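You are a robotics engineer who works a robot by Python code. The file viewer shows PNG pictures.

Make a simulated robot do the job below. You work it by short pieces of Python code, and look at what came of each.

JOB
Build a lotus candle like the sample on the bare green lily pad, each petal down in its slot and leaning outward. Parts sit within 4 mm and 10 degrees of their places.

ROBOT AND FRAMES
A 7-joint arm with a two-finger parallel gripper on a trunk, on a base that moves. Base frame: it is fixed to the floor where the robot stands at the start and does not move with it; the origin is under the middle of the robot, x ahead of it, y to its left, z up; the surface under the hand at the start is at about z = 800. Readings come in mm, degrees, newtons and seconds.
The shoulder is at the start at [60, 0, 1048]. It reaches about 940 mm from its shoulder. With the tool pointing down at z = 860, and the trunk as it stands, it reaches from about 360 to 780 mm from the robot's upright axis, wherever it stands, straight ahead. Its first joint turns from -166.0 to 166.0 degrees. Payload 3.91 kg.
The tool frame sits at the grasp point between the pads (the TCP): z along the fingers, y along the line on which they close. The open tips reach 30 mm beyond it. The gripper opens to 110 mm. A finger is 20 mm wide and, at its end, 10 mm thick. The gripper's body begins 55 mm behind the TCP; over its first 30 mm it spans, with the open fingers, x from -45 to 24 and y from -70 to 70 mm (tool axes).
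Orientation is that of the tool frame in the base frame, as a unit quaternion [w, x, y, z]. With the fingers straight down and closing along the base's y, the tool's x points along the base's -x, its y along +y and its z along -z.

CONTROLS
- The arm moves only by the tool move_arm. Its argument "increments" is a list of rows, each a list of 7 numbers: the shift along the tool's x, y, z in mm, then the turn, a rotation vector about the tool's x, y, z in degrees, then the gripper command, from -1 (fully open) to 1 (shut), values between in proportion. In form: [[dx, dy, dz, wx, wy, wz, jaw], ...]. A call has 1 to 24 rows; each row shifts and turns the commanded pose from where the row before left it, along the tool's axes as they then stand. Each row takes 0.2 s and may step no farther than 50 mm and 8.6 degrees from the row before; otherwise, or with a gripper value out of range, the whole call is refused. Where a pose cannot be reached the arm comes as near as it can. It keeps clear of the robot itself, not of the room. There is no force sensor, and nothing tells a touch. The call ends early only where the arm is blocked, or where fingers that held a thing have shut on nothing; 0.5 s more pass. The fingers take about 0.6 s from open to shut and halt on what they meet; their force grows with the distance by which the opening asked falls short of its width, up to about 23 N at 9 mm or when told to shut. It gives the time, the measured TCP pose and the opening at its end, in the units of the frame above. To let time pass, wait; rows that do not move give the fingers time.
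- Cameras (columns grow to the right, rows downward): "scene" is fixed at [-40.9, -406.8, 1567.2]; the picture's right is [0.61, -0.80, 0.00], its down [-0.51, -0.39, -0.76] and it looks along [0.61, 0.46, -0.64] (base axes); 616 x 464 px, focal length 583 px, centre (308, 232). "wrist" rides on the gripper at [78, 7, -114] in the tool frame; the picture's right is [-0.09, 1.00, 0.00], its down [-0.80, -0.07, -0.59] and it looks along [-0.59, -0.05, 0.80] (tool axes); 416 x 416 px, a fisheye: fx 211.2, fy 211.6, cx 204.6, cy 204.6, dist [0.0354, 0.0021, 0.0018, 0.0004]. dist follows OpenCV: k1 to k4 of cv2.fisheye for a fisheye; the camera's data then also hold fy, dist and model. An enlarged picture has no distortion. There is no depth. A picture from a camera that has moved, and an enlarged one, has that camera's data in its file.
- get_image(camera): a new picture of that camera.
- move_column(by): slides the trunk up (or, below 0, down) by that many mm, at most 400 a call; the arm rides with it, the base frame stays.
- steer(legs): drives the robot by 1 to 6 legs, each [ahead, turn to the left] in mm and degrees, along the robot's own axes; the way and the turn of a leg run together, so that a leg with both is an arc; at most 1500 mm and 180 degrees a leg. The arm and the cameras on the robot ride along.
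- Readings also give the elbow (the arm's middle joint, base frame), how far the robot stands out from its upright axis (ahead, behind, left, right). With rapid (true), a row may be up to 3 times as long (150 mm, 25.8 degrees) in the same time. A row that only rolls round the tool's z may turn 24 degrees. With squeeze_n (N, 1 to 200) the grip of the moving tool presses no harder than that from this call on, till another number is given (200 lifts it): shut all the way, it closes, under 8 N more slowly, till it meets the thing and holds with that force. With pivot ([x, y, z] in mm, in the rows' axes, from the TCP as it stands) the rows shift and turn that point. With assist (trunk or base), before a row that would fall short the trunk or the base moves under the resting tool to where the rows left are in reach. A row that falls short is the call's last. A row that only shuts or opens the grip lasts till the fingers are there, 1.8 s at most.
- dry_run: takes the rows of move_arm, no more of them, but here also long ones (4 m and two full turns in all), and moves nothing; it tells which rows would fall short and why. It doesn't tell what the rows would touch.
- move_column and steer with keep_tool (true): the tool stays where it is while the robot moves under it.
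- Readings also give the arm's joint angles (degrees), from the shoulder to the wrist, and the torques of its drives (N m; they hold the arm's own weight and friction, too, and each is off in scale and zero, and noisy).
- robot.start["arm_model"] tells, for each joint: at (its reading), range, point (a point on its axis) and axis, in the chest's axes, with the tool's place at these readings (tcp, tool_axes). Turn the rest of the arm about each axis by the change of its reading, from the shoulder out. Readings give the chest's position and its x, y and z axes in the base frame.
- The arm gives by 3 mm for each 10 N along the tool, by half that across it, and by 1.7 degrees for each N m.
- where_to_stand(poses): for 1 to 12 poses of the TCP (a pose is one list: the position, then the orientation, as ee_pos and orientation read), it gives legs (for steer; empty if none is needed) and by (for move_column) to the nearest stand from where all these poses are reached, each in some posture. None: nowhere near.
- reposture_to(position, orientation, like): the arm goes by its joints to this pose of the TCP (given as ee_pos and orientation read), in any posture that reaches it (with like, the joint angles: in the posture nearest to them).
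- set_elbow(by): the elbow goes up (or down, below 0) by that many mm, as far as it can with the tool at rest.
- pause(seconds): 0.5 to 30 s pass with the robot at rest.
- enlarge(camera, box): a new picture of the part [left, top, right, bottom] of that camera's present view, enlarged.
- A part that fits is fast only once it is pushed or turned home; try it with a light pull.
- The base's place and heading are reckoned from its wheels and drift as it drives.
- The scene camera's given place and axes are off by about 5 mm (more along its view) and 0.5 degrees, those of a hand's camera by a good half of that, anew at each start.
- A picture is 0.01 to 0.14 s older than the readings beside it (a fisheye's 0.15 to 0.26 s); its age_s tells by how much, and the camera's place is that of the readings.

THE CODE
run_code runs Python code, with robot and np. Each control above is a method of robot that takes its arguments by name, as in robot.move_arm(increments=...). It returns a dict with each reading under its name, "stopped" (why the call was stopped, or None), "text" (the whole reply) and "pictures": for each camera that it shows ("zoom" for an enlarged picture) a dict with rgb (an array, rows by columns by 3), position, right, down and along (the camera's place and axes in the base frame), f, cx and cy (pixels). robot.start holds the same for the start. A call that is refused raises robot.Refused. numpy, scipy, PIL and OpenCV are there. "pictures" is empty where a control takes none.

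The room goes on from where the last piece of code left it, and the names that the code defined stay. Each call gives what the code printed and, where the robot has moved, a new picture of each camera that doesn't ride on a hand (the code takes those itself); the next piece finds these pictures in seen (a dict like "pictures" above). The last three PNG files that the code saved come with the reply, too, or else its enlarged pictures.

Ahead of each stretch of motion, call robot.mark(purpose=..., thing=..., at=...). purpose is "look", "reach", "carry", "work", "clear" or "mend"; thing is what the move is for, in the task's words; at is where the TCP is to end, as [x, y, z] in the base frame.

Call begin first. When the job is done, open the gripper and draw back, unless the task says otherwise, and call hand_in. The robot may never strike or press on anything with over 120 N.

Request:
begin()

```text
The code runs in /workdir/runs/start0.
clock: 0.0
ee_pos: [433.7, 71.0, 1047.5]
orientation: [0.0, 0.0, 1.0, 0.0]
finger_gap: 109.8
joint angles: [-6.8, 5.2, 4.0, 119.9, -0.4, 54.9, 11.1]
joint torques: [0.2, -11.05, 0.04, -6.64, 0.0, 0.13, 0.0]
elbow: [133.5, 10.3, 1422.1]
trunk travel left (down, up): [-493.0, 117.0]
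robot x, y, heading: [0.2, 0.9, -0.0]
stands out: [485.0, 250.0, 258.0, 258.0]
chest position: [-0.2, -0.6, 1048.8]
chest axes: [[1.0, 0.0, 0.0], [0.0, 1.0, -0.0001], [0.0, 0.0001, 1.0]]
at 0 s; pictures: scene
```

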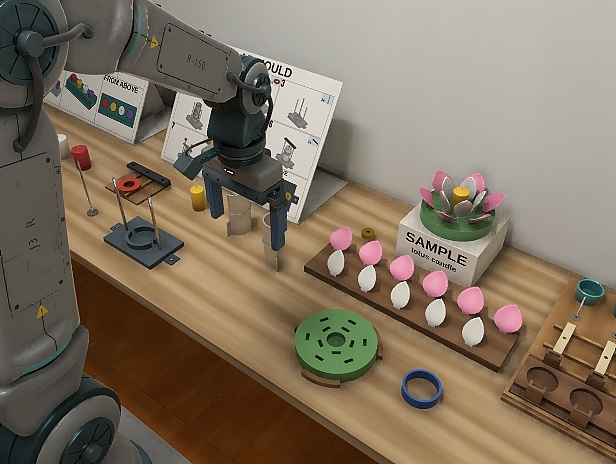

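```python
from PIL import Image
import json
print(robot.start.keys())
print(robot.start['arm_model'])
def sv(p,name):
    Image.fromarray(p['rgb']).save(name)
for i,b in enumerate([[400,155,520,275],[285,295,395,405],[295,210,535,390]]):
    r=robot.enlarge(camera='scene',box=b)
    p=r['pictures']['zoom']; print(r['text'], p['rgb'].shape, {k:v for k,v in p.items() if k!='rgb'})
    sv(p,f'z{i}.png')
```

```text
dict_keys(['stopped', 'text', 'clock', 'ee_pos', 'orientation', 'finger_gap', 'joint angles', 'joint torques', 'elbow', 'trunk travel left (down, up)', 'robot x, y, heading', 'stands out', 'chest position', 'chest axes', 'pictures', 'arm_model'])
{'at': [-6.79, 5.23, 4.02, 119.91, -0.45, 54.88, 11.06], 'range': [[-164.0, 164.0], [-84.0, 118.0], [-147.0, 147.0], [2.0, 147.0], [-164.0, 164.0], [-115.0, 115.0], [-172.0, 172.0]], 'point': [[60.0, -0.1, -159.9], [60.0, -0.1, 0.1], [70.3, 1.1, 113.6], [131.3, 11.0, 375.0], [242.6, 32.5, 341.5], [433.7, 69.8, 204.6], [433.7, 69.8, 134.6]], 'axis': [[0.0, 0.0001, -1.0], [-0.1183, 0.993, 0.0001], [0.0905, 0.0107, 0.9958], [-0.1872, 0.9823, 0.0065], [0.8027, 0.1568, -0.5754], [-0.1917, 0.9815, 0.0001], [-0.0001, 0.0001, -1.0]], 'slides': [False, False, False, False, False, False, False], 'tcp': [433.7, 69.8, -0.4], 'tool_axes': [[-1.0, 0.0001, 0.0001], [0.0001, 1.0, 0.0001], [-0.0001, 0.0001, -1.0]]}
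3.87 times; it has an f, cx and cy of its own (464, 616, 3) {'position': array([ -40.9, -406.8, 1567.2]), 'right': array([ 0.6051, -0.7962,  0.    ]), 'down': array([-0.5129, -0.3898, -0.7649]), 'along': array([ 0.609 ,  0.4628, -0.6442]), 'f': 2252.9, 'cx': -279.7, 'cy': 297.7, 'age_s': 0.059}
4.22 times; it has an f, cx and cy of its own (464, 616, 3) {'position': array([ -40.9, -406.8, 1567.2]), 'right': array([ 0.6051, -0.7962,  0.    ]), 'down': array([-0.5129, -0.3898, -0.7649]), 'along': array([ 0.609 ,  0.4628, -0.6442]), 'f': 2457.8, 'cx': 173.0, 'cy': -265.7, 'age_s': 0.059}
2.57 times; it has an f, cx and cy of its own (464, 616, 3) {'position': array([ -40.9, -406.8, 1567.2]), 'right': array([ 0.6051, -0.7962,  0.    ]), 'down': array([-0.5129, -0.3898, -0.7649]), 'along': array([ 0.609 ,  0.4628, -0.6442]), 'f': 1495.5, 'cx': 33.4, 'cy': 57.5, 'age_s': 0.059}
at 0 s; pictures: z0.png, z1.png, z2.png
```

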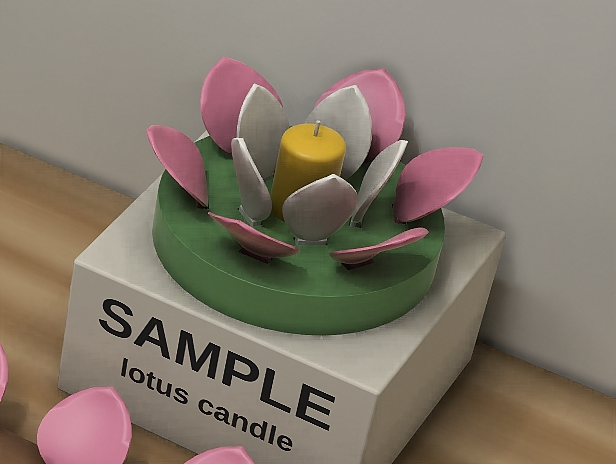

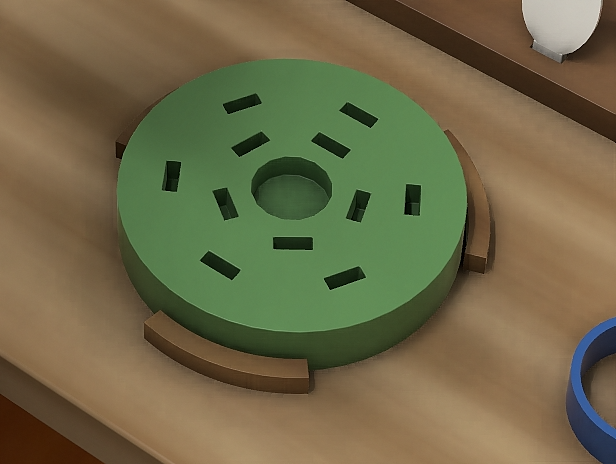

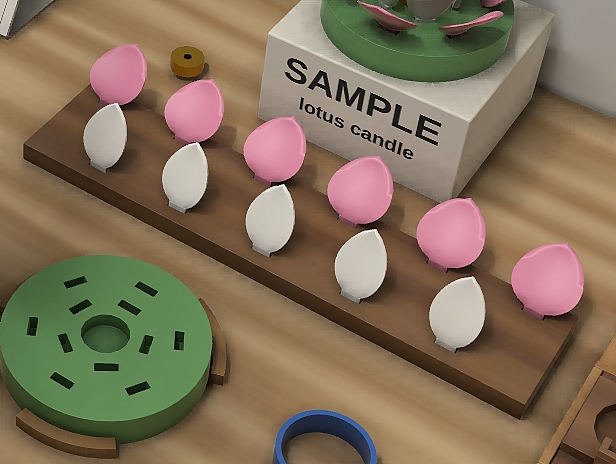

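```python
def zoom(cam,b,name=None):
    r=robot.enlarge(camera=cam,box=b)
    p=r['pictures']['zoom']
    if name: sv(p,name)
    return p
zoom('scene',[140,140,320,290],'z0.png')
zoom('scene',[40,40,350,280],'z1.png')
r=robot.get_image(camera='wrist'); p=r['pictures']['wrist']; print({k:v for k,v in p.items() if k!='rgb'})
Image.fromarray(p['rgb']).resize((832,832),Image.LANCZOS).save('z2.png')
```

```text
{'position': array([ 357.4,   78.1, 1161.4]), 'right': array([ 0.0893,  0.996 , -0.0013]), 'down': array([ 0.8011, -0.0711,  0.5944]), 'along': array([ 0.5919, -0.0542, -0.8042]), 'f': 211.2, 'cx': 204.6, 'cy': 204.6, 'fy': 211.6, 'dist': array([0.0354, 0.0021, 0.0018, 0.0004]), 'model': 'fisheye', 'age_s': 0.213}
at 0 s; pictures: z0.png, z1.png, z2.png
```

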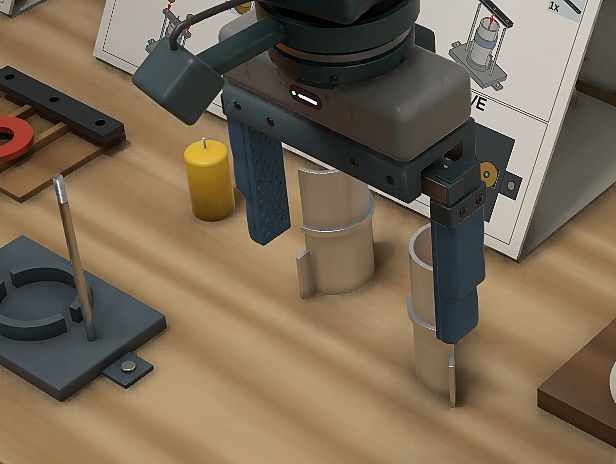

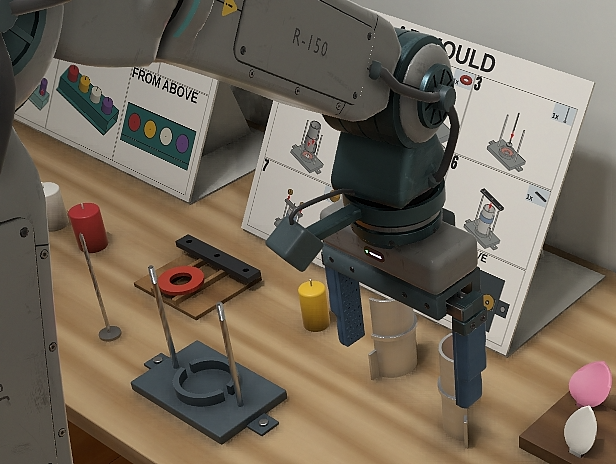

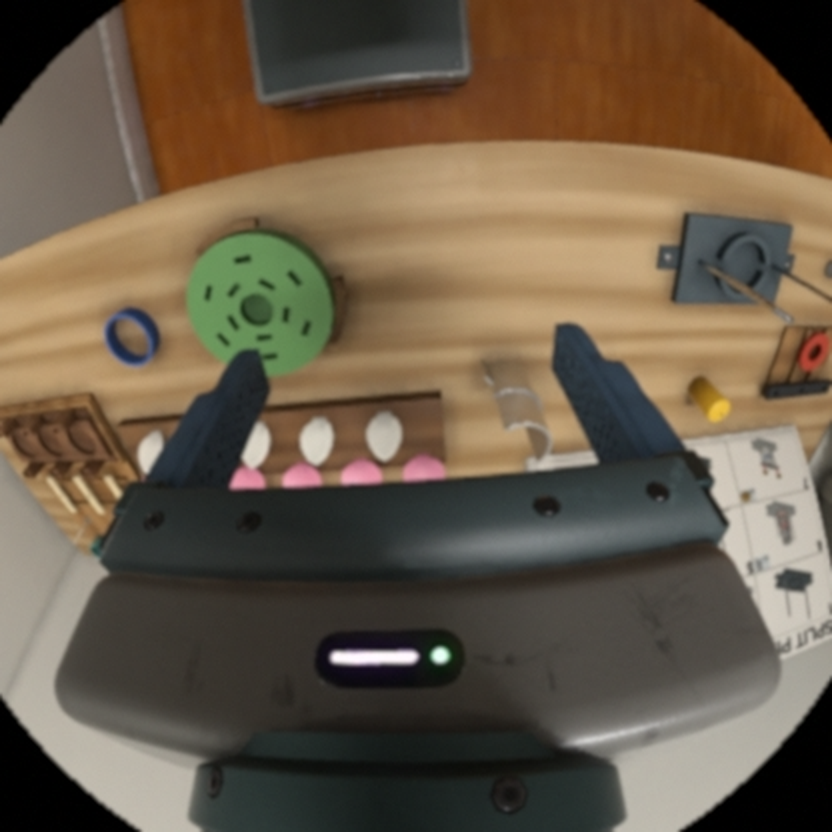

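```python
import cv2
from scipy.spatial.transform import Rotation as Rot
def up(p,name,s=2):
    im=Image.fromarray(p['rgb']); im.resize((im.width*s,im.height*s),Image.BICUBIC).save(name)
def ray(p,u,v):
    if p.get('model')=='fisheye':
        K=np.array([[p['f'],0,p['cx']],[0,p['fy'],p['cy']],[0,0,1.]])
        x,y=cv2.fisheye.undistortPoints(np.array([[[u,v]]],float),K,np.array(p['dist']))[0,0]
    else:
        x=(u-p['cx'])/p['f']; y=(v-p['cy'])/p.get('fy',p['f'])
    d=x*p['right']+y*p['down']+p['along']
    return np.array(p['position'],float),d/np.linalg.norm(d)
def onz(p,u,v,z):
    o,d=ray(p,u,v); return o+d*(z-o[2])/d[2]
def proj(p,X):
    X=np.atleast_2d(np.array(X,float))-p['position']
    c=np.stack([X@p['right'],X@p['down'],X@p['along']],1)
    if p.get('model')=='fisheye':
        r=np.hypot(c[:,0],c[:,1]); th=np.arctan2(r,c[:,2]); k=p['dist']
        td=th*(1+k[0]*th**2+k[1]*th**4+k[2]*th**6+k[3]*th**8)
        return np.stack([p['cx']+p['f']*td*c[:,0]/r,p['cy']+p['fy']*td*c[:,1]/r],1)
    return np.stack([p['cx']+p['f']*c[:,0]/c[:,2],p['cy']+p.get('fy',p['f'])*c[:,1]/c[:,2]],1)
def tri(rays):
    A=np.zeros((3,3));b=np.zeros(3)
    for o,d in rays:
        M=np.eye(3)-np.outer(d,d);A+=M;b+=M@o
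    X=np.linalg.solve(A,b)
    return X,[round(float(np.linalg.norm(np.cross(X-o,d))),2) for o,d in rays]
S={}
S['sample']=zoom('scene',[410,165,513,243]); up(S['sample'],'z0.png')
S['rackL']=zoom('scene',[315,218,418,296]); up(S['rackL'],'z1.png')
S['rackR']=zoom('scene',[425,280,528,358]); up(S['rackR'],'z2.png')
S['rackM']=zoom('scene',[370,250,473,328])
S['pad']=zoom('scene',[278,300,398,390])
S['candle']=zoom('scene',[150,160,253,238])
S['full']=robot.start['pictures']['scene']
W0={'full':p}
```

```text
at 0 s; pictures: z0.png, z1.png, z2.png
```

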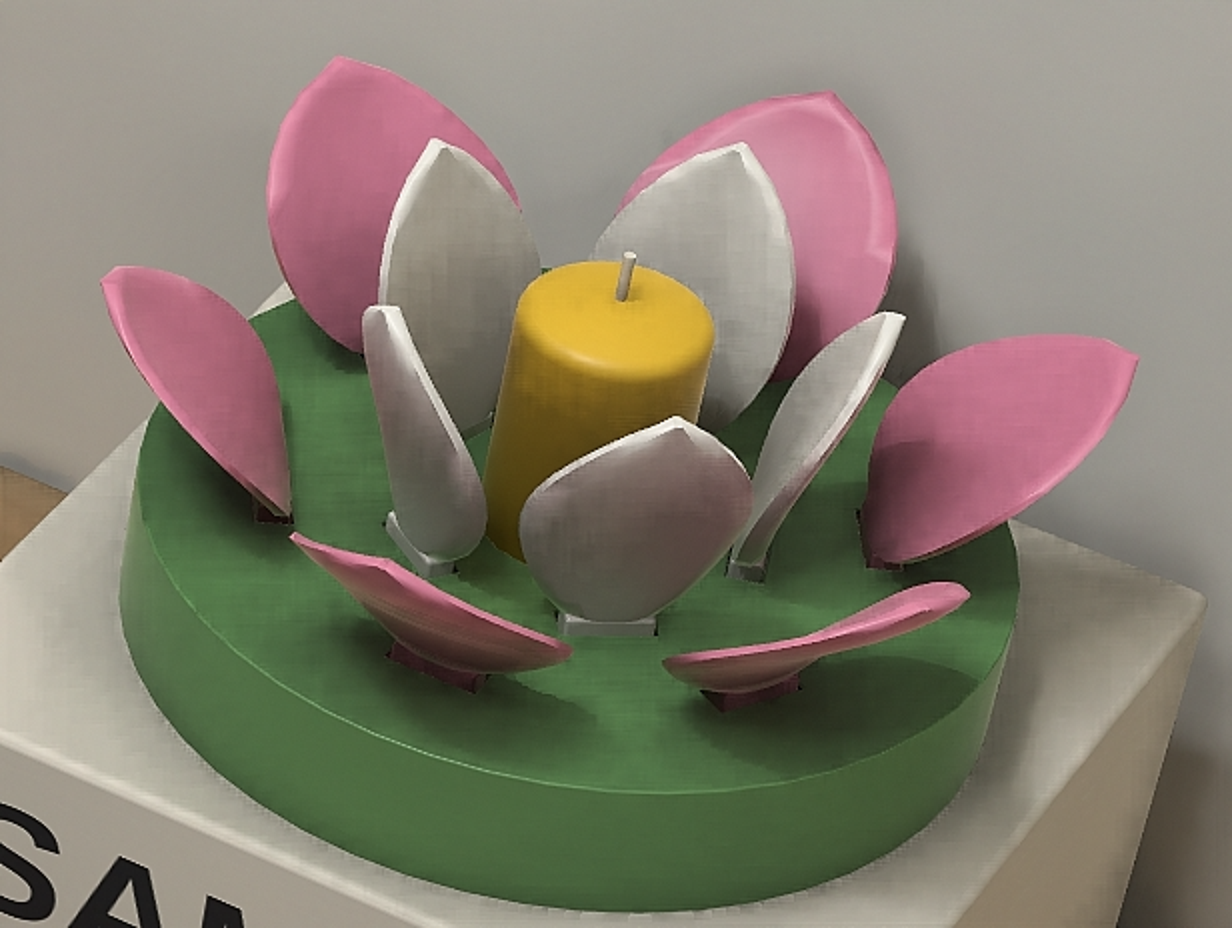

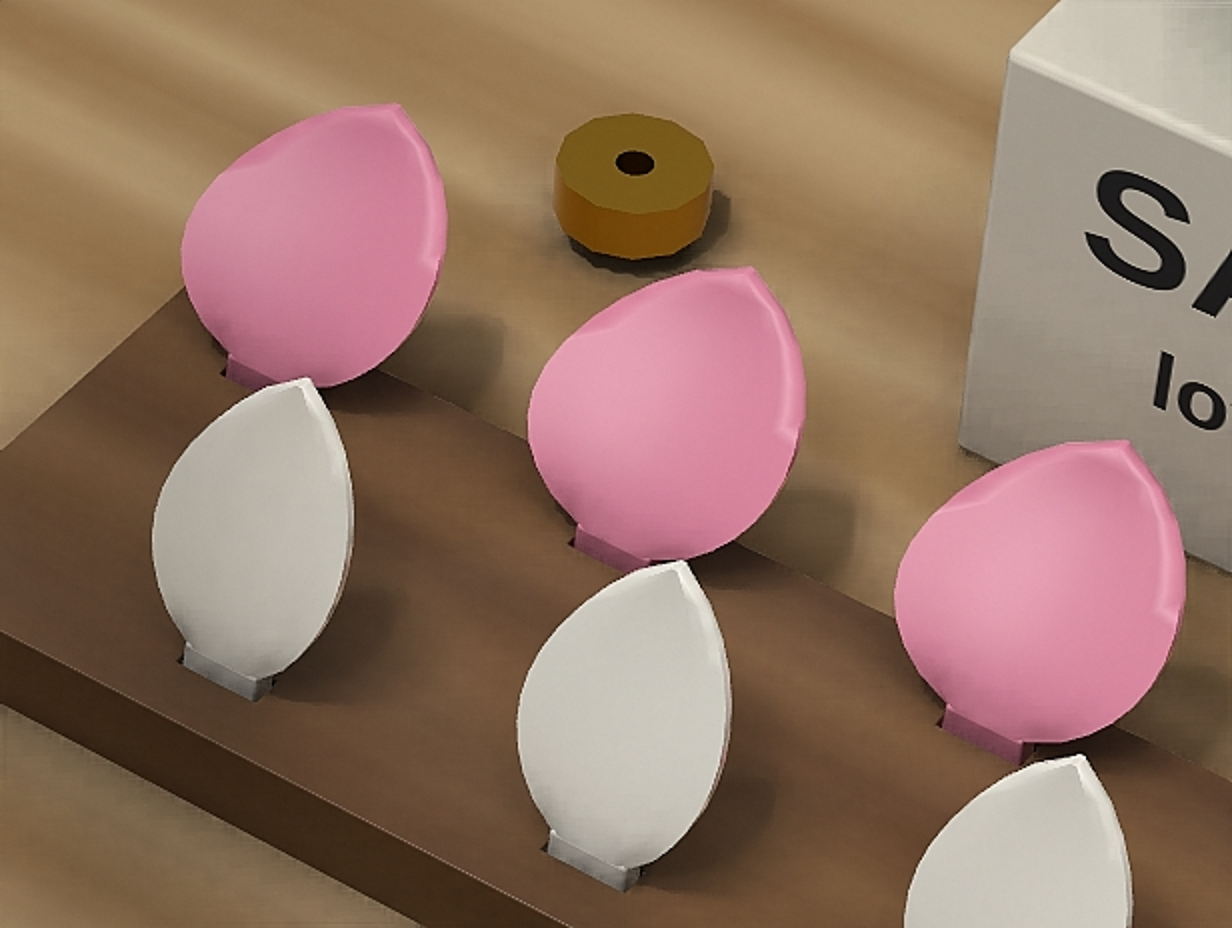

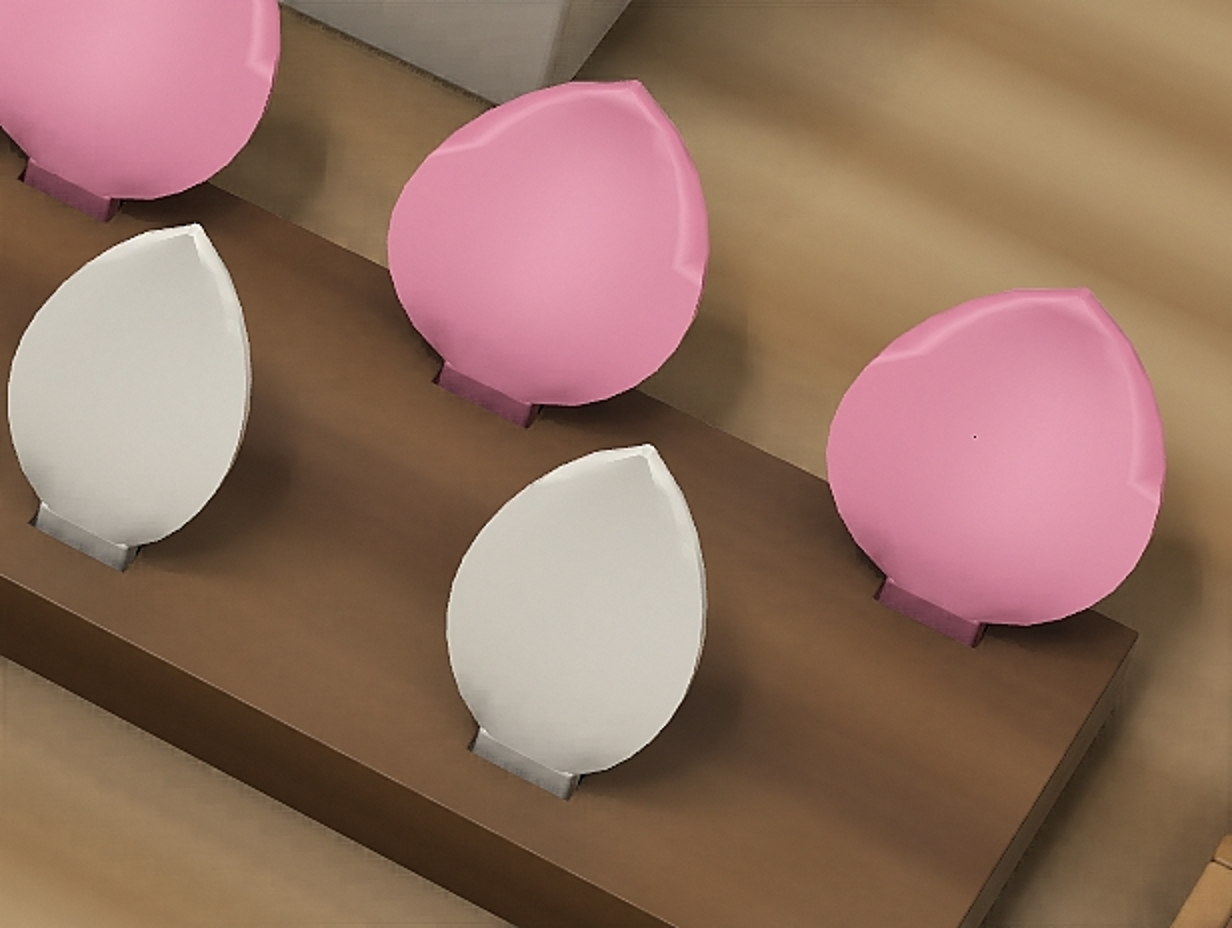

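```python
W0['pad']=zoom('wrist',[85,105,180,200]); up(W0['pad'],'z0.png')
W0['rack']=zoom('wrist',[130,175,230,275]); up(W0['rack'],'z1.png')
print({k:v for k,v in W0['pad'].items() if k!='rgb'},W0['pad']['rgb'].shape)
W0['candle']=zoom('wrist',[320,165,390,235])
up(S['pad'],'z2.png')
```

```text
{'position': array([ 357.4,   78.1, 1161.4]), 'right': array([ 0.0893,  0.996 , -0.0013]), 'down': array([ 0.8011, -0.0711,  0.5944]), 'along': array([ 0.5919, -0.0542, -0.8042]), 'f': 741.3, 'cx': 502.3, 'cy': 424.9, 'age_s': 0.213} (416, 416, 3)
at 0 s; pictures: z0.png, z1.png, z2.png
```

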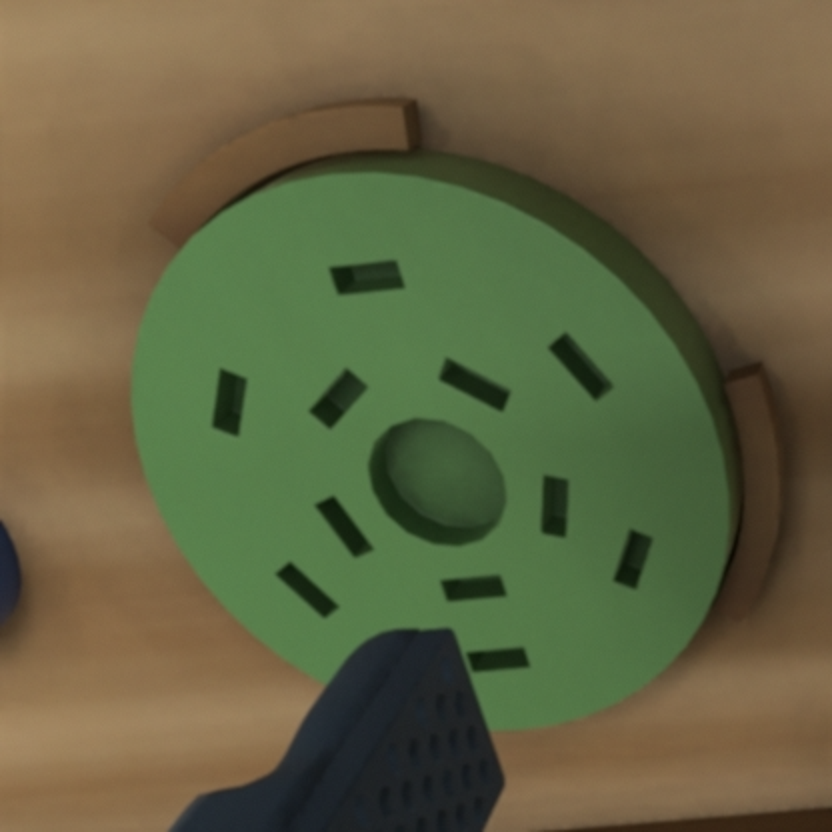

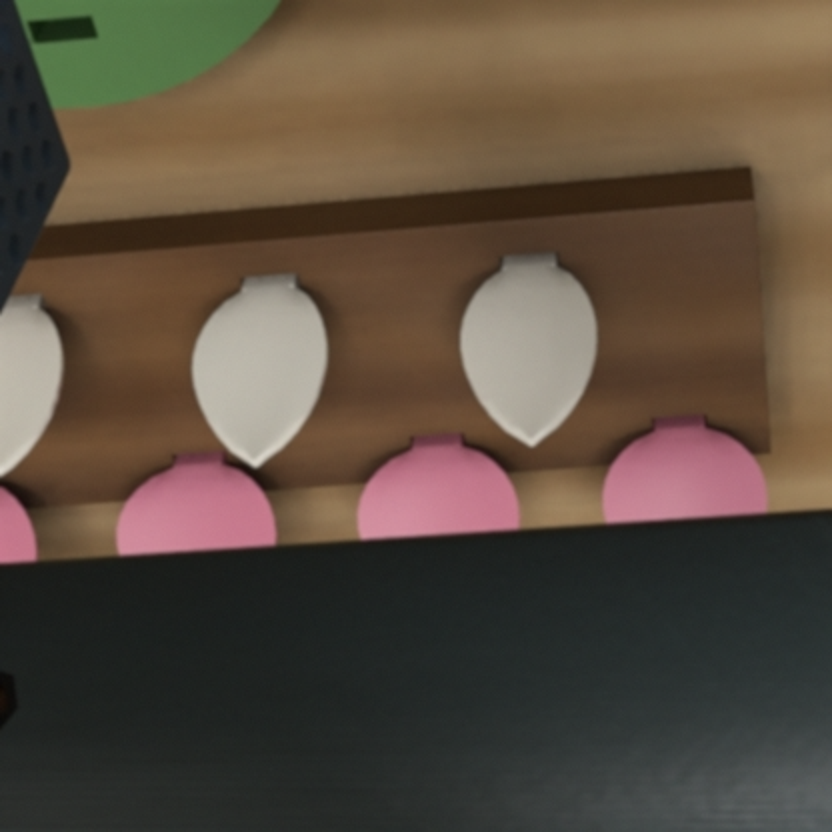

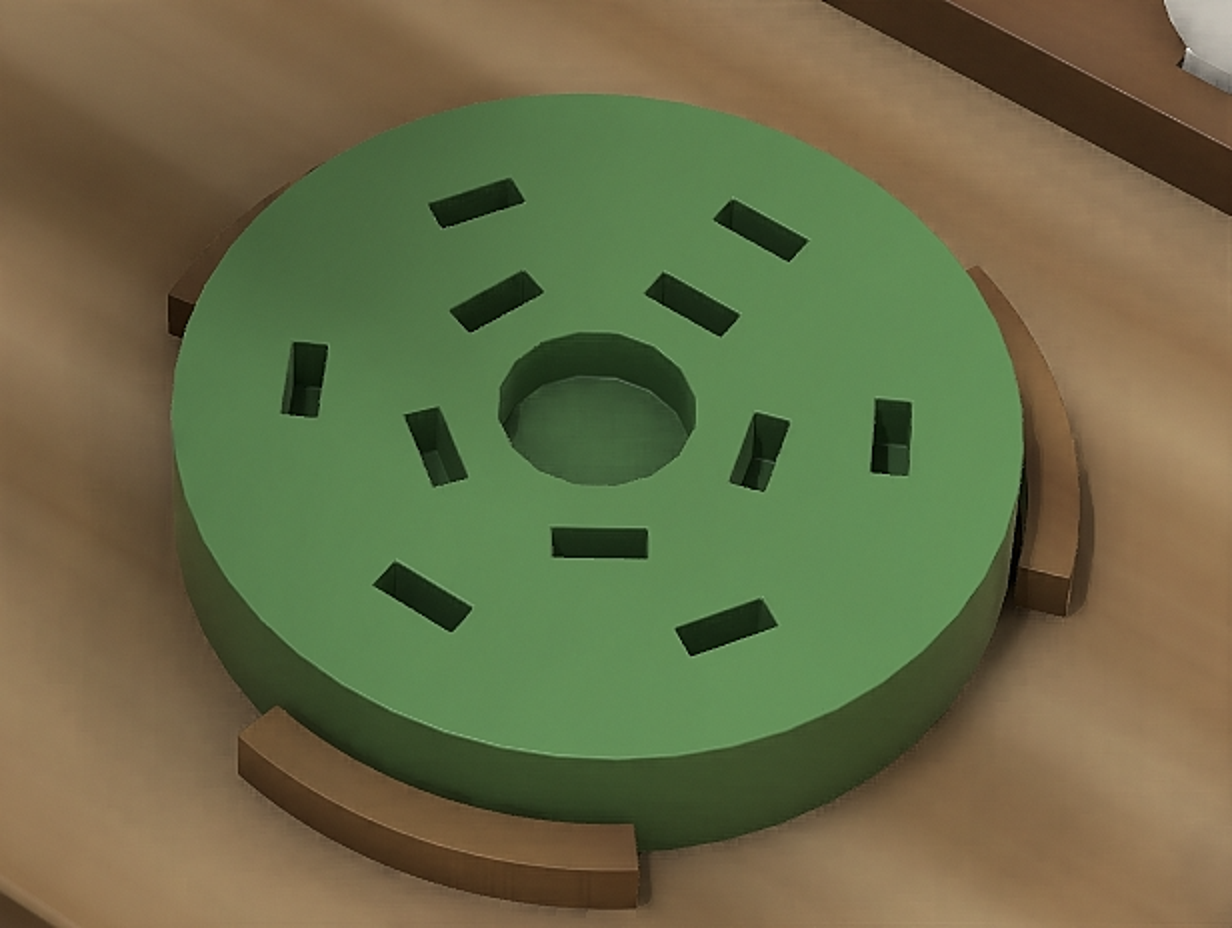

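```python
np.set_printoptions(precision=2,suppress=True,linewidth=150)
def r2(p,u,v): return ray(p,u/2,v/2)
pairs={'o0':((761,231),(498,660)),'i0':((692,304),(474,588)),'o60':((477,203),(633,559)),'i72':((497,301),(555,506)),'o120':((304,380),(581,366)),'i144':((436,447),(475,385)),'o180':((423,596),(367,277)),'i216':((600,543),(339,399)),'o240':((726,627),(230,402)),'i288':((760,452),(345,526)),'o300':((891,437),(307,590))}
for k,(a,b) in pairs.items():
    X,e=tri([r2(S['pad'],*a),r2(W0['pad'],*b)]); print(k,X,e, onz(S['pad'],a[0]/2,a[1]/2,822),onz(W0['pad'],b[0]/2,b[1]/2,822))
for k,a,b in [('w0tip',(306,380),(532,445)),('w1tip',(681,563),(254,467)),('w0tabL',(184,665),(556,254)),('w0tabR',(254,700),(503,257)),('w1tabL',(548,852),(296,274)),('w1tabR',(624,891),(244,277)),('p1tabL',(574,545),(462,434)),('p2tabL',(943,726),(223,453)),('p2tabR',(1020,764),(175,455))]:
    print(k,*tri([r2(S['rackL'],*a),r2(W0['rack'],*b)]))
up(S['candle'],'z0.png');up(W0['candle'],'z1.png')
```

```text
o0 [531.16 -70.34 817.22] [5.22, 5.22] [521.18 -72.59 822.  ] [534.39 -70.58 822.  ]
i0 [510.76 -70.39 817.31] [4.81, 4.81] [501.61 -72.35 822.  ] [513.7  -70.59 822.  ]
o60 [507.87 -29.01 815.4 ] [4.34, 4.34] [497.99 -32.12 822.  ] [509.46 -28.79 822.  ]
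i72 [492.03 -44.5  816.21] [4.22, 4.22] [483.08 -46.94 822.  ] [494.02 -44.36 822.  ]
o120 [459.52 -29.46 815.62] [3.7, 3.7] [451.24 -32.01 822.  ] [461.14 -29.24 822.  ]
i144 [461.05 -54.88 816.68] [3.99, 3.99] [453.08 -56.75 822.  ] [463.27 -54.8  822.  ]
o180 [435.09 -71.24 817.82] [3.67, 3.67] [428.48 -72.34 822.  ] [437.54 -71.37 822.  ]
i216 [460.79 -87.04 817.92] [4.26, 4.26] [453.29 -88.18 822.  ] [463.68 -87.31 822.  ]
o240 [ 458.8  -112.16  818.93] [4.35, 4.35] [ 451.84 -112.77  822.  ] [ 462.11 -112.86  822.  ]
i288 [491.34 -96.69 818.11] [4.65, 4.65] [483.15 -97.97 822.  ] [494.55 -97.08 822.  ]
o300 [ 506.45 -111.76  818.99] [5.12, 5.12] [ 498.16 -112.76  822.  ] [ 510.51 -112.73  822.  ]
w0tip [635.56  28.8  855.95] [6.35, 6.35]
w1tip [633.46 -40.91 859.03] [6.75, 6.75]
w0tabL [616.07  35.92 804.08] [5.68, 5.68]
w0tabR [614.94  21.77 805.49] [5.53, 5.53]
w1tabL [613.76 -34.03 807.56] [5.85, 5.85]
w1tabR [613.25 -48.02 808.11] [5.75, 5.75]
p1tabL [674.72   1.32 807.49] [6.53, 6.53]
p2tabL [673.16 -68.1  810.02] [6.93, 6.93]
p2tabR [672.68 -82.06 810.31] [6.76, 6.76]
at 0 s; pictures: z0.png, z1.png
```

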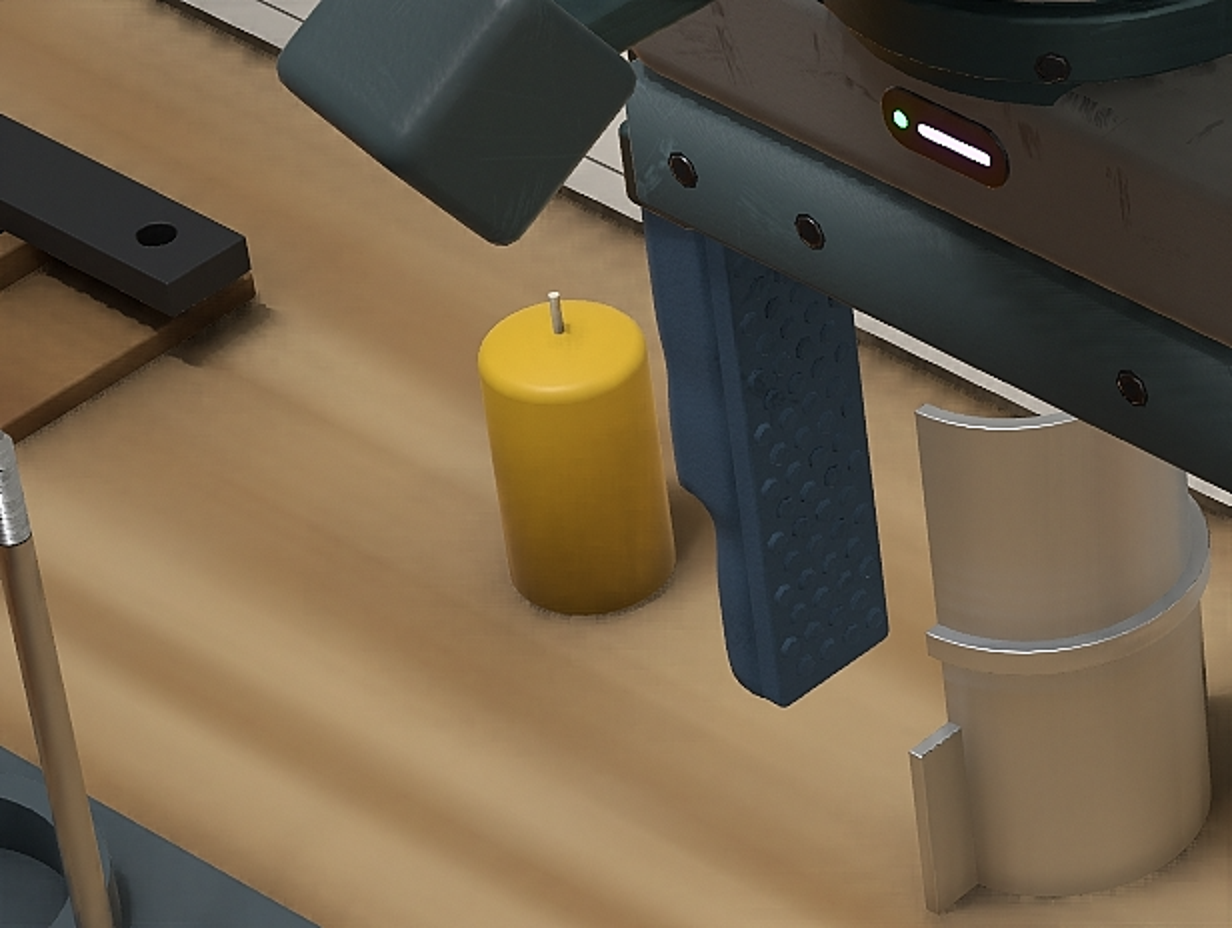

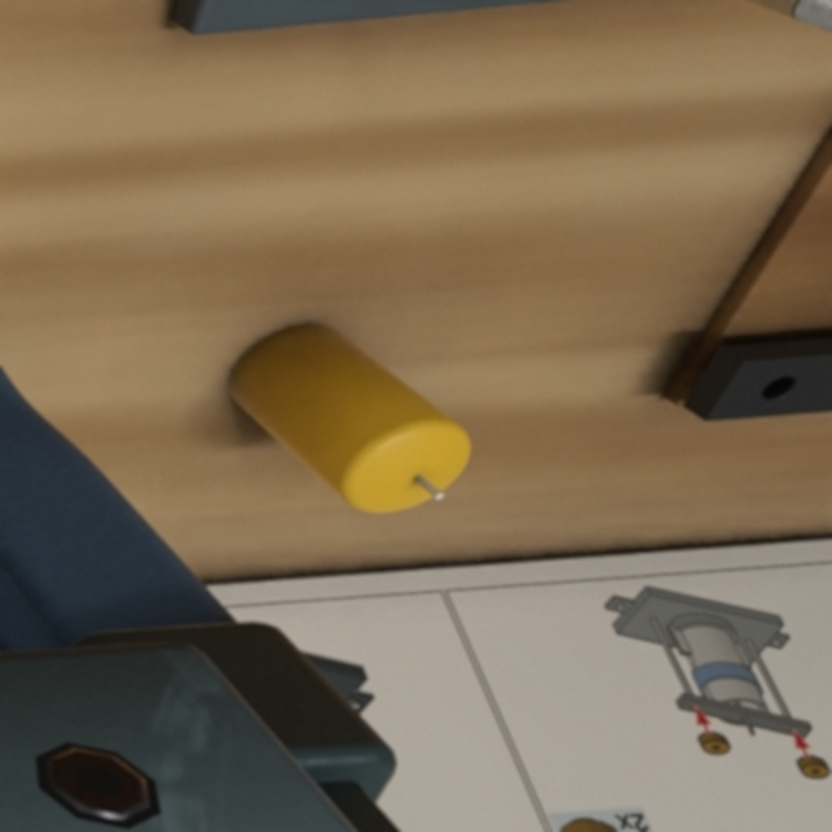

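```python
def Rq(q): return Rot.from_quat([q[1],q[2],q[3],q[0]]).as_matrix()
st=robot.start
print(st['ee_pos'],st['orientation'],st['finger_gap'])
P0=np.array(st['ee_pos']);R0=Rq(st['orientation'])
tips=np.array([[sx*10,sy*54.9,30] for sy in (1,-1) for sx in (1,-1)])
Xw=P0+tips@R0.T
print(proj(S['full'],Xw)); print(proj(S['candle'],Xw)*2); print(proj(W0['full'],Xw)); print(proj(W0['pad'],Xw)*2)
S['fR']=zoom('scene',[225,195,328,273]); up(S['fR'],'z0.png'); print(proj(S['fR'],Xw)*2)
W0['fL']=zoom('wrist',[70,165,160,255]); up(W0['fL'],'z1.png'); print(proj(W0['fL'],Xw)*2)
W0['fR']=zoom('wrist',[265,150,355,240]); up(W0['fR'],'z2.png'); print(proj(W0['fR'],Xw)*2)
r=robot.get_image(camera='wrist'); print(r.keys(), r['text'])
```

```text
[433.7, 71.0, 1047.5] [0.0, 0.0, 1.0, 0.0] 109.8
[[213.69 215.2 ]
 [222.85 208.76]
 [269.11 244.12]
 [278.01 236.87]]
[[ 761.05  656.74]
 [ 869.96  580.08]
 [1420.31 1000.82]
 [1526.27  914.59]]
[[275.43 157.28]
 [273.43 180.  ]
 [133.53 168.75]
 [139.73 190.13]]
[[1527.25  501.28]
 [1505.7   671.06]
 [ 483.54  587.48]
 [ 535.35  745.33]]
[[-131.15  240.34]
 [ -22.24  163.68]
 [ 528.11  584.42]
 [ 634.07  498.19]]
[[1725.55   -3.39]
 [1702.61  177.33]
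 [ 614.54   88.37]
 [ 669.69  256.39]]
[[  85.53  154.63]
 [  64.27  322.09]
 [-943.96  239.66]
 [-892.86  395.35]]
dict_keys(['stopped', 'text', 'taken', 'pictures']) taken
at 0 s; pictures: z0.png, z1.png, z2.png
```

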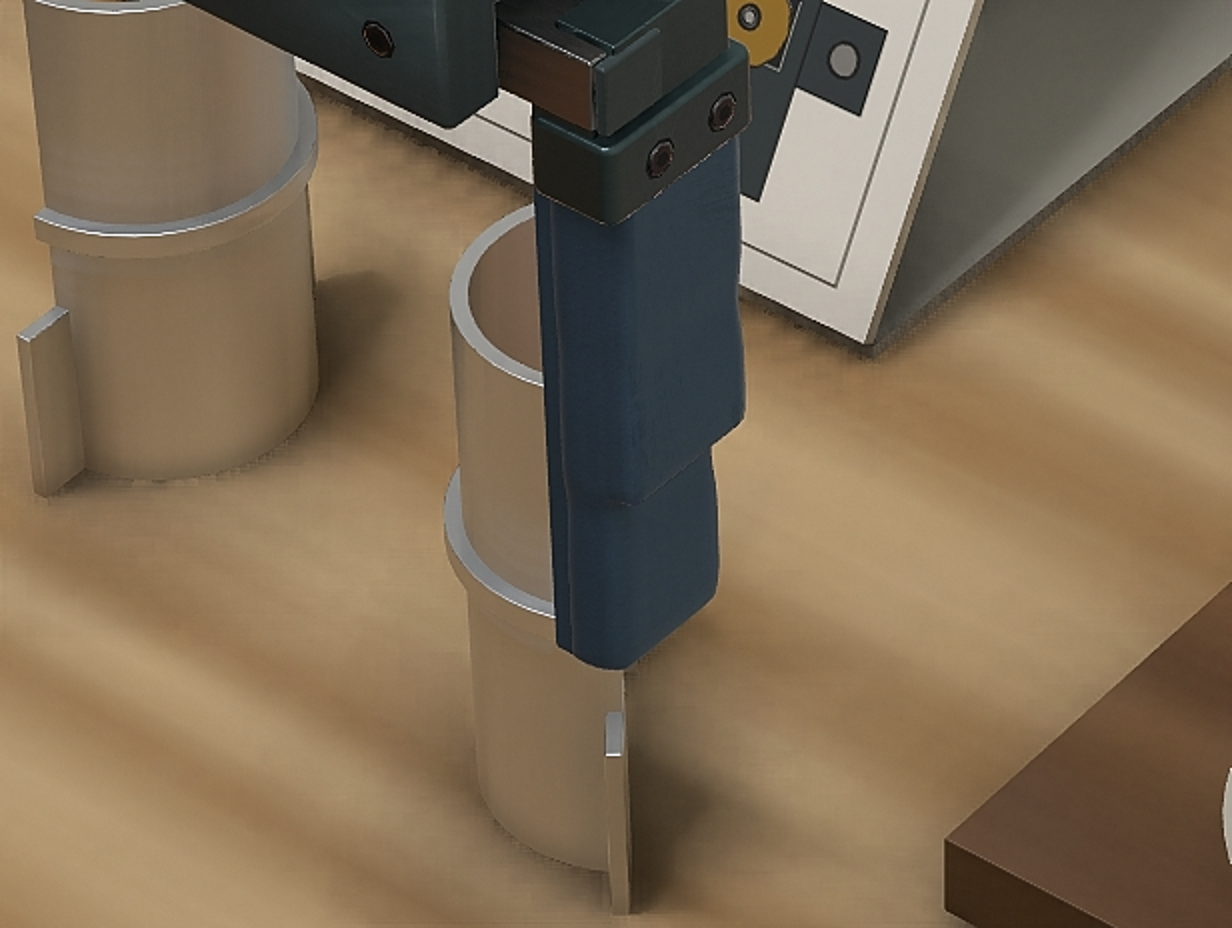

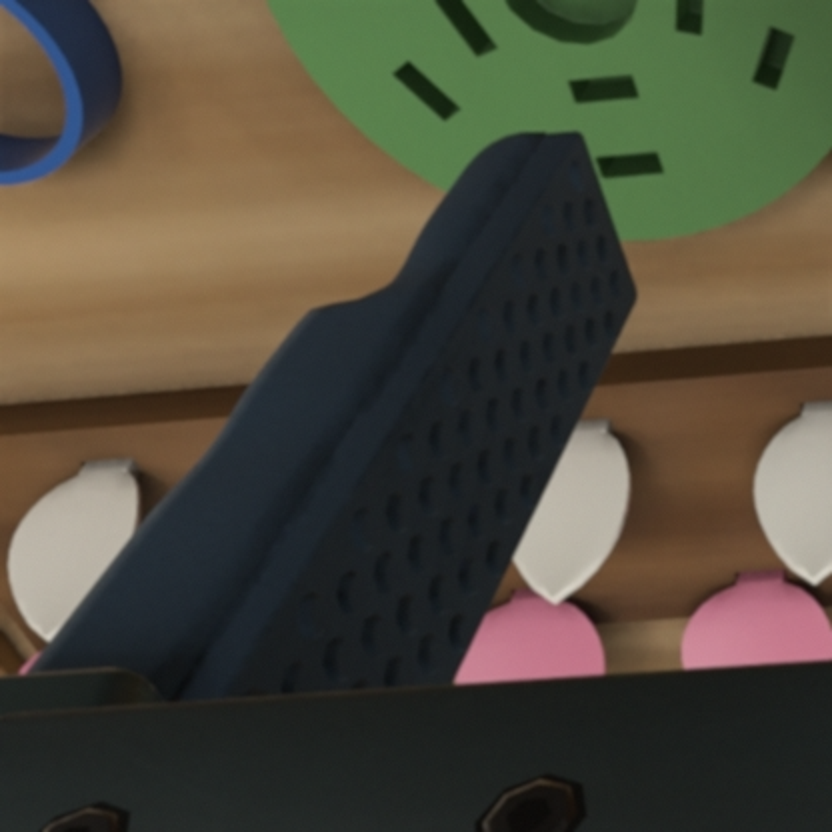

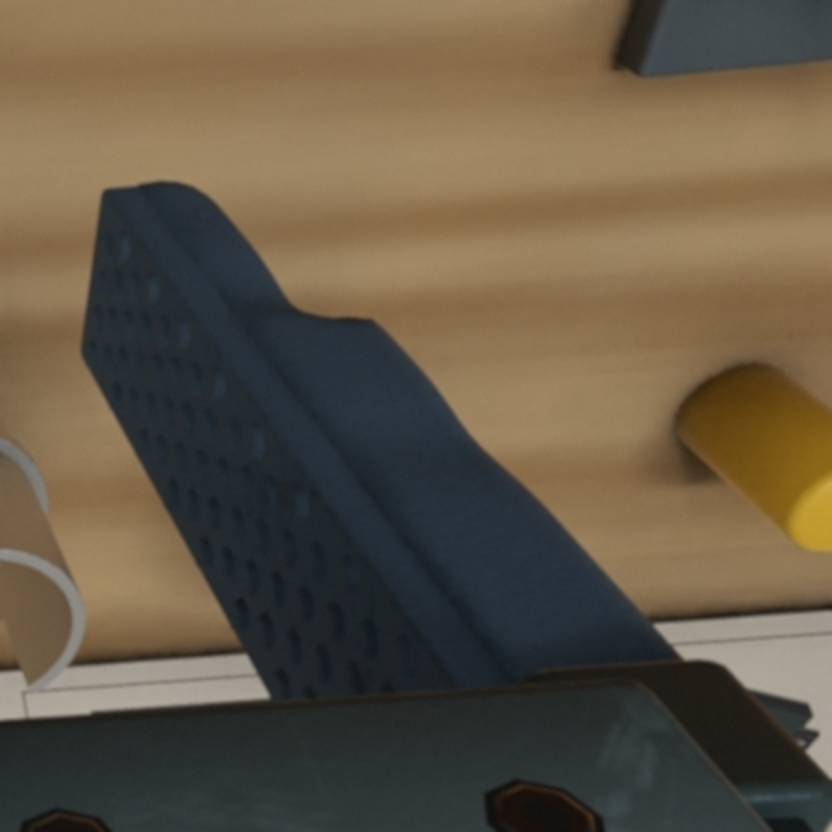

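```python
from scipy.ndimage import map_coordinates, gaussian_filter
from scipy.optimize import least_squares
from PIL import ImageDraw
def Rz(a): return Rot.from_euler('z',a,degrees=True).as_matrix()
SL=[('o',a) for a in range(0,360,60)]+[('i',a) for a in range(0,360,72)]
def slotquad(pad,kind,a,g):
    r=g['r'+kind]; L=g['L']/2; Wd=g['W']/2
    q=np.array([[r-Wd,-L,0],[r+Wd,-L,0],[r+Wd,L,0],[r-Wd,L,0]])
    return np.array(pad[:3])+q@Rz(pad[3]+a).T
G={'ro':48,'ri':27.5,'L':15.5,'W':6}
def edge_pts(img,a,b,rng=4,n=12,m=0.18,sign=None,nrm=None):
    d=(b-a)/np.linalg.norm(b-a); N=np.array([d[1],-d[0]]) if nrm is None else nrm
    s=np.arange(-rng,rng+1e-6,0.1); out=[]
    for t in np.linspace(m,1-m,n):
        c=a+(b-a)*t; P=c+s[:,None]*N
        v=map_coordinates(img,[P[:,1]-0.5,P[:,0]-0.5],order=3,mode='nearest',prefilter=False)
        gr=np.gradient(v)
        gr=np.abs(gr) if sign is None else gr*sign
        i=np.argmax(gr)
        if 0<i<len(s)-1: out.append([*P[i],gr[i]*10])
    return np.array(out)
def fitline(P):
    P=P[:,:2]
    for it in range(2):
        c=P.mean(0); n=np.linalg.svd(P-c)[2][1]; e=(P-c)@n
        k=np.abs(e)<max(2*e.std(),0.15)
        if it==0 and k.sum()>=4: P=P[k]
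    return np.array([*n,-n@c]),e.std()
def refquad(p,Q,rng=4):
    img=gaussian_filter(p['rgb'][:,:,1].astype(float),0.5)
    H,Wd=img.shape
    if Q.min()<3 or Q[:,0].max()>Wd-3 or Q[:,1].max()>H-3: return None
    for it in range(2):
        c=Q.mean(0); Ls=[];es=[]
        for i in range(4):
            a,b=Q[i],Q[(i+1)%4]; d=(b-a)/np.linalg.norm(b-a); N=np.array([d[1],-d[0]])
            if N@(a-c)<0:N=-N
            P=edge_pts(img,a,b,rng if it==0 else 1.5,sign=1,nrm=N,m=0.22)
            if len(P)<8 or np.median(P[:,2])<6: return None
            o=(a+b)/2+N*(rng+1 if it==0 else 3); col=p['rgb'][int(np.clip(o[1],0,H-1)),int(np.clip(o[0],0,Wd-1))].astype(int)
            if it==1 and not(col[1]>col[0]+12 and col[1]>col[2]+12): return None
            l,e=fitline(P);Ls.append(l);es.append(e)
        Q=np.array([(lambda x:x[:2]/x[2])(np.cross(Ls[i-1],Ls[i])) for i in range(4)])
    if max(es)>0.45: return None
    return Q
def overlay(p,polys=(),pts=(),name='ov.png',s=2,crop=None):
    im=Image.fromarray(p['rgb']); im=im.resize((im.width*s,im.height*s),Image.BICUBIC); d=ImageDraw.Draw(im)
    for Q in polys:
        d.line([tuple(x*s) for x in np.vstack([Q,Q[:1]])],fill=(255,0,0),width=1)
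    for x in pts:
        x=np.array(x)*s; d.ellipse([x[0]-2,x[1]-2,x[0]+2,x[1]+2],outline=(0,0,255))
    if crop: im=im.crop([c*s for c in crop])
    if name: im.save(name)
    return im
OBS=[] # (viewkey, pic, pointname, uv, sigma)
for key,p,j in (('S',S['pad'],0),('W0',W0['pad'],1)):
    src=np.array([slotquad([0,0,0,0],k[0],int(k[1:]),G).mean(0)[:2] for k in pairs]); dst=np.array([v[j] for v in pairs.values()])/2
    Hm,_=cv2.findHomography(src,dst); Qs=[]
    for k,a in SL:
        Q=cv2.perspectiveTransform(slotquad([0,0,0,0],k,a,G)[None,:,:2],Hm)[0]
        Q=refquad(p,Q,3)
        if Q is None: print(key,k,a,'fail'); continue
        Qs.append(Q)
        for i in range(4): OBS.append((key,p,('slot',k,a,i),Q[i],0.4))
    overlay(p,Qs,name=f'z{j}.png')
up(S['rackM'],'z2.png')
```

```text
at 0 s; pictures: z0.png, z1.png, z2.png
```

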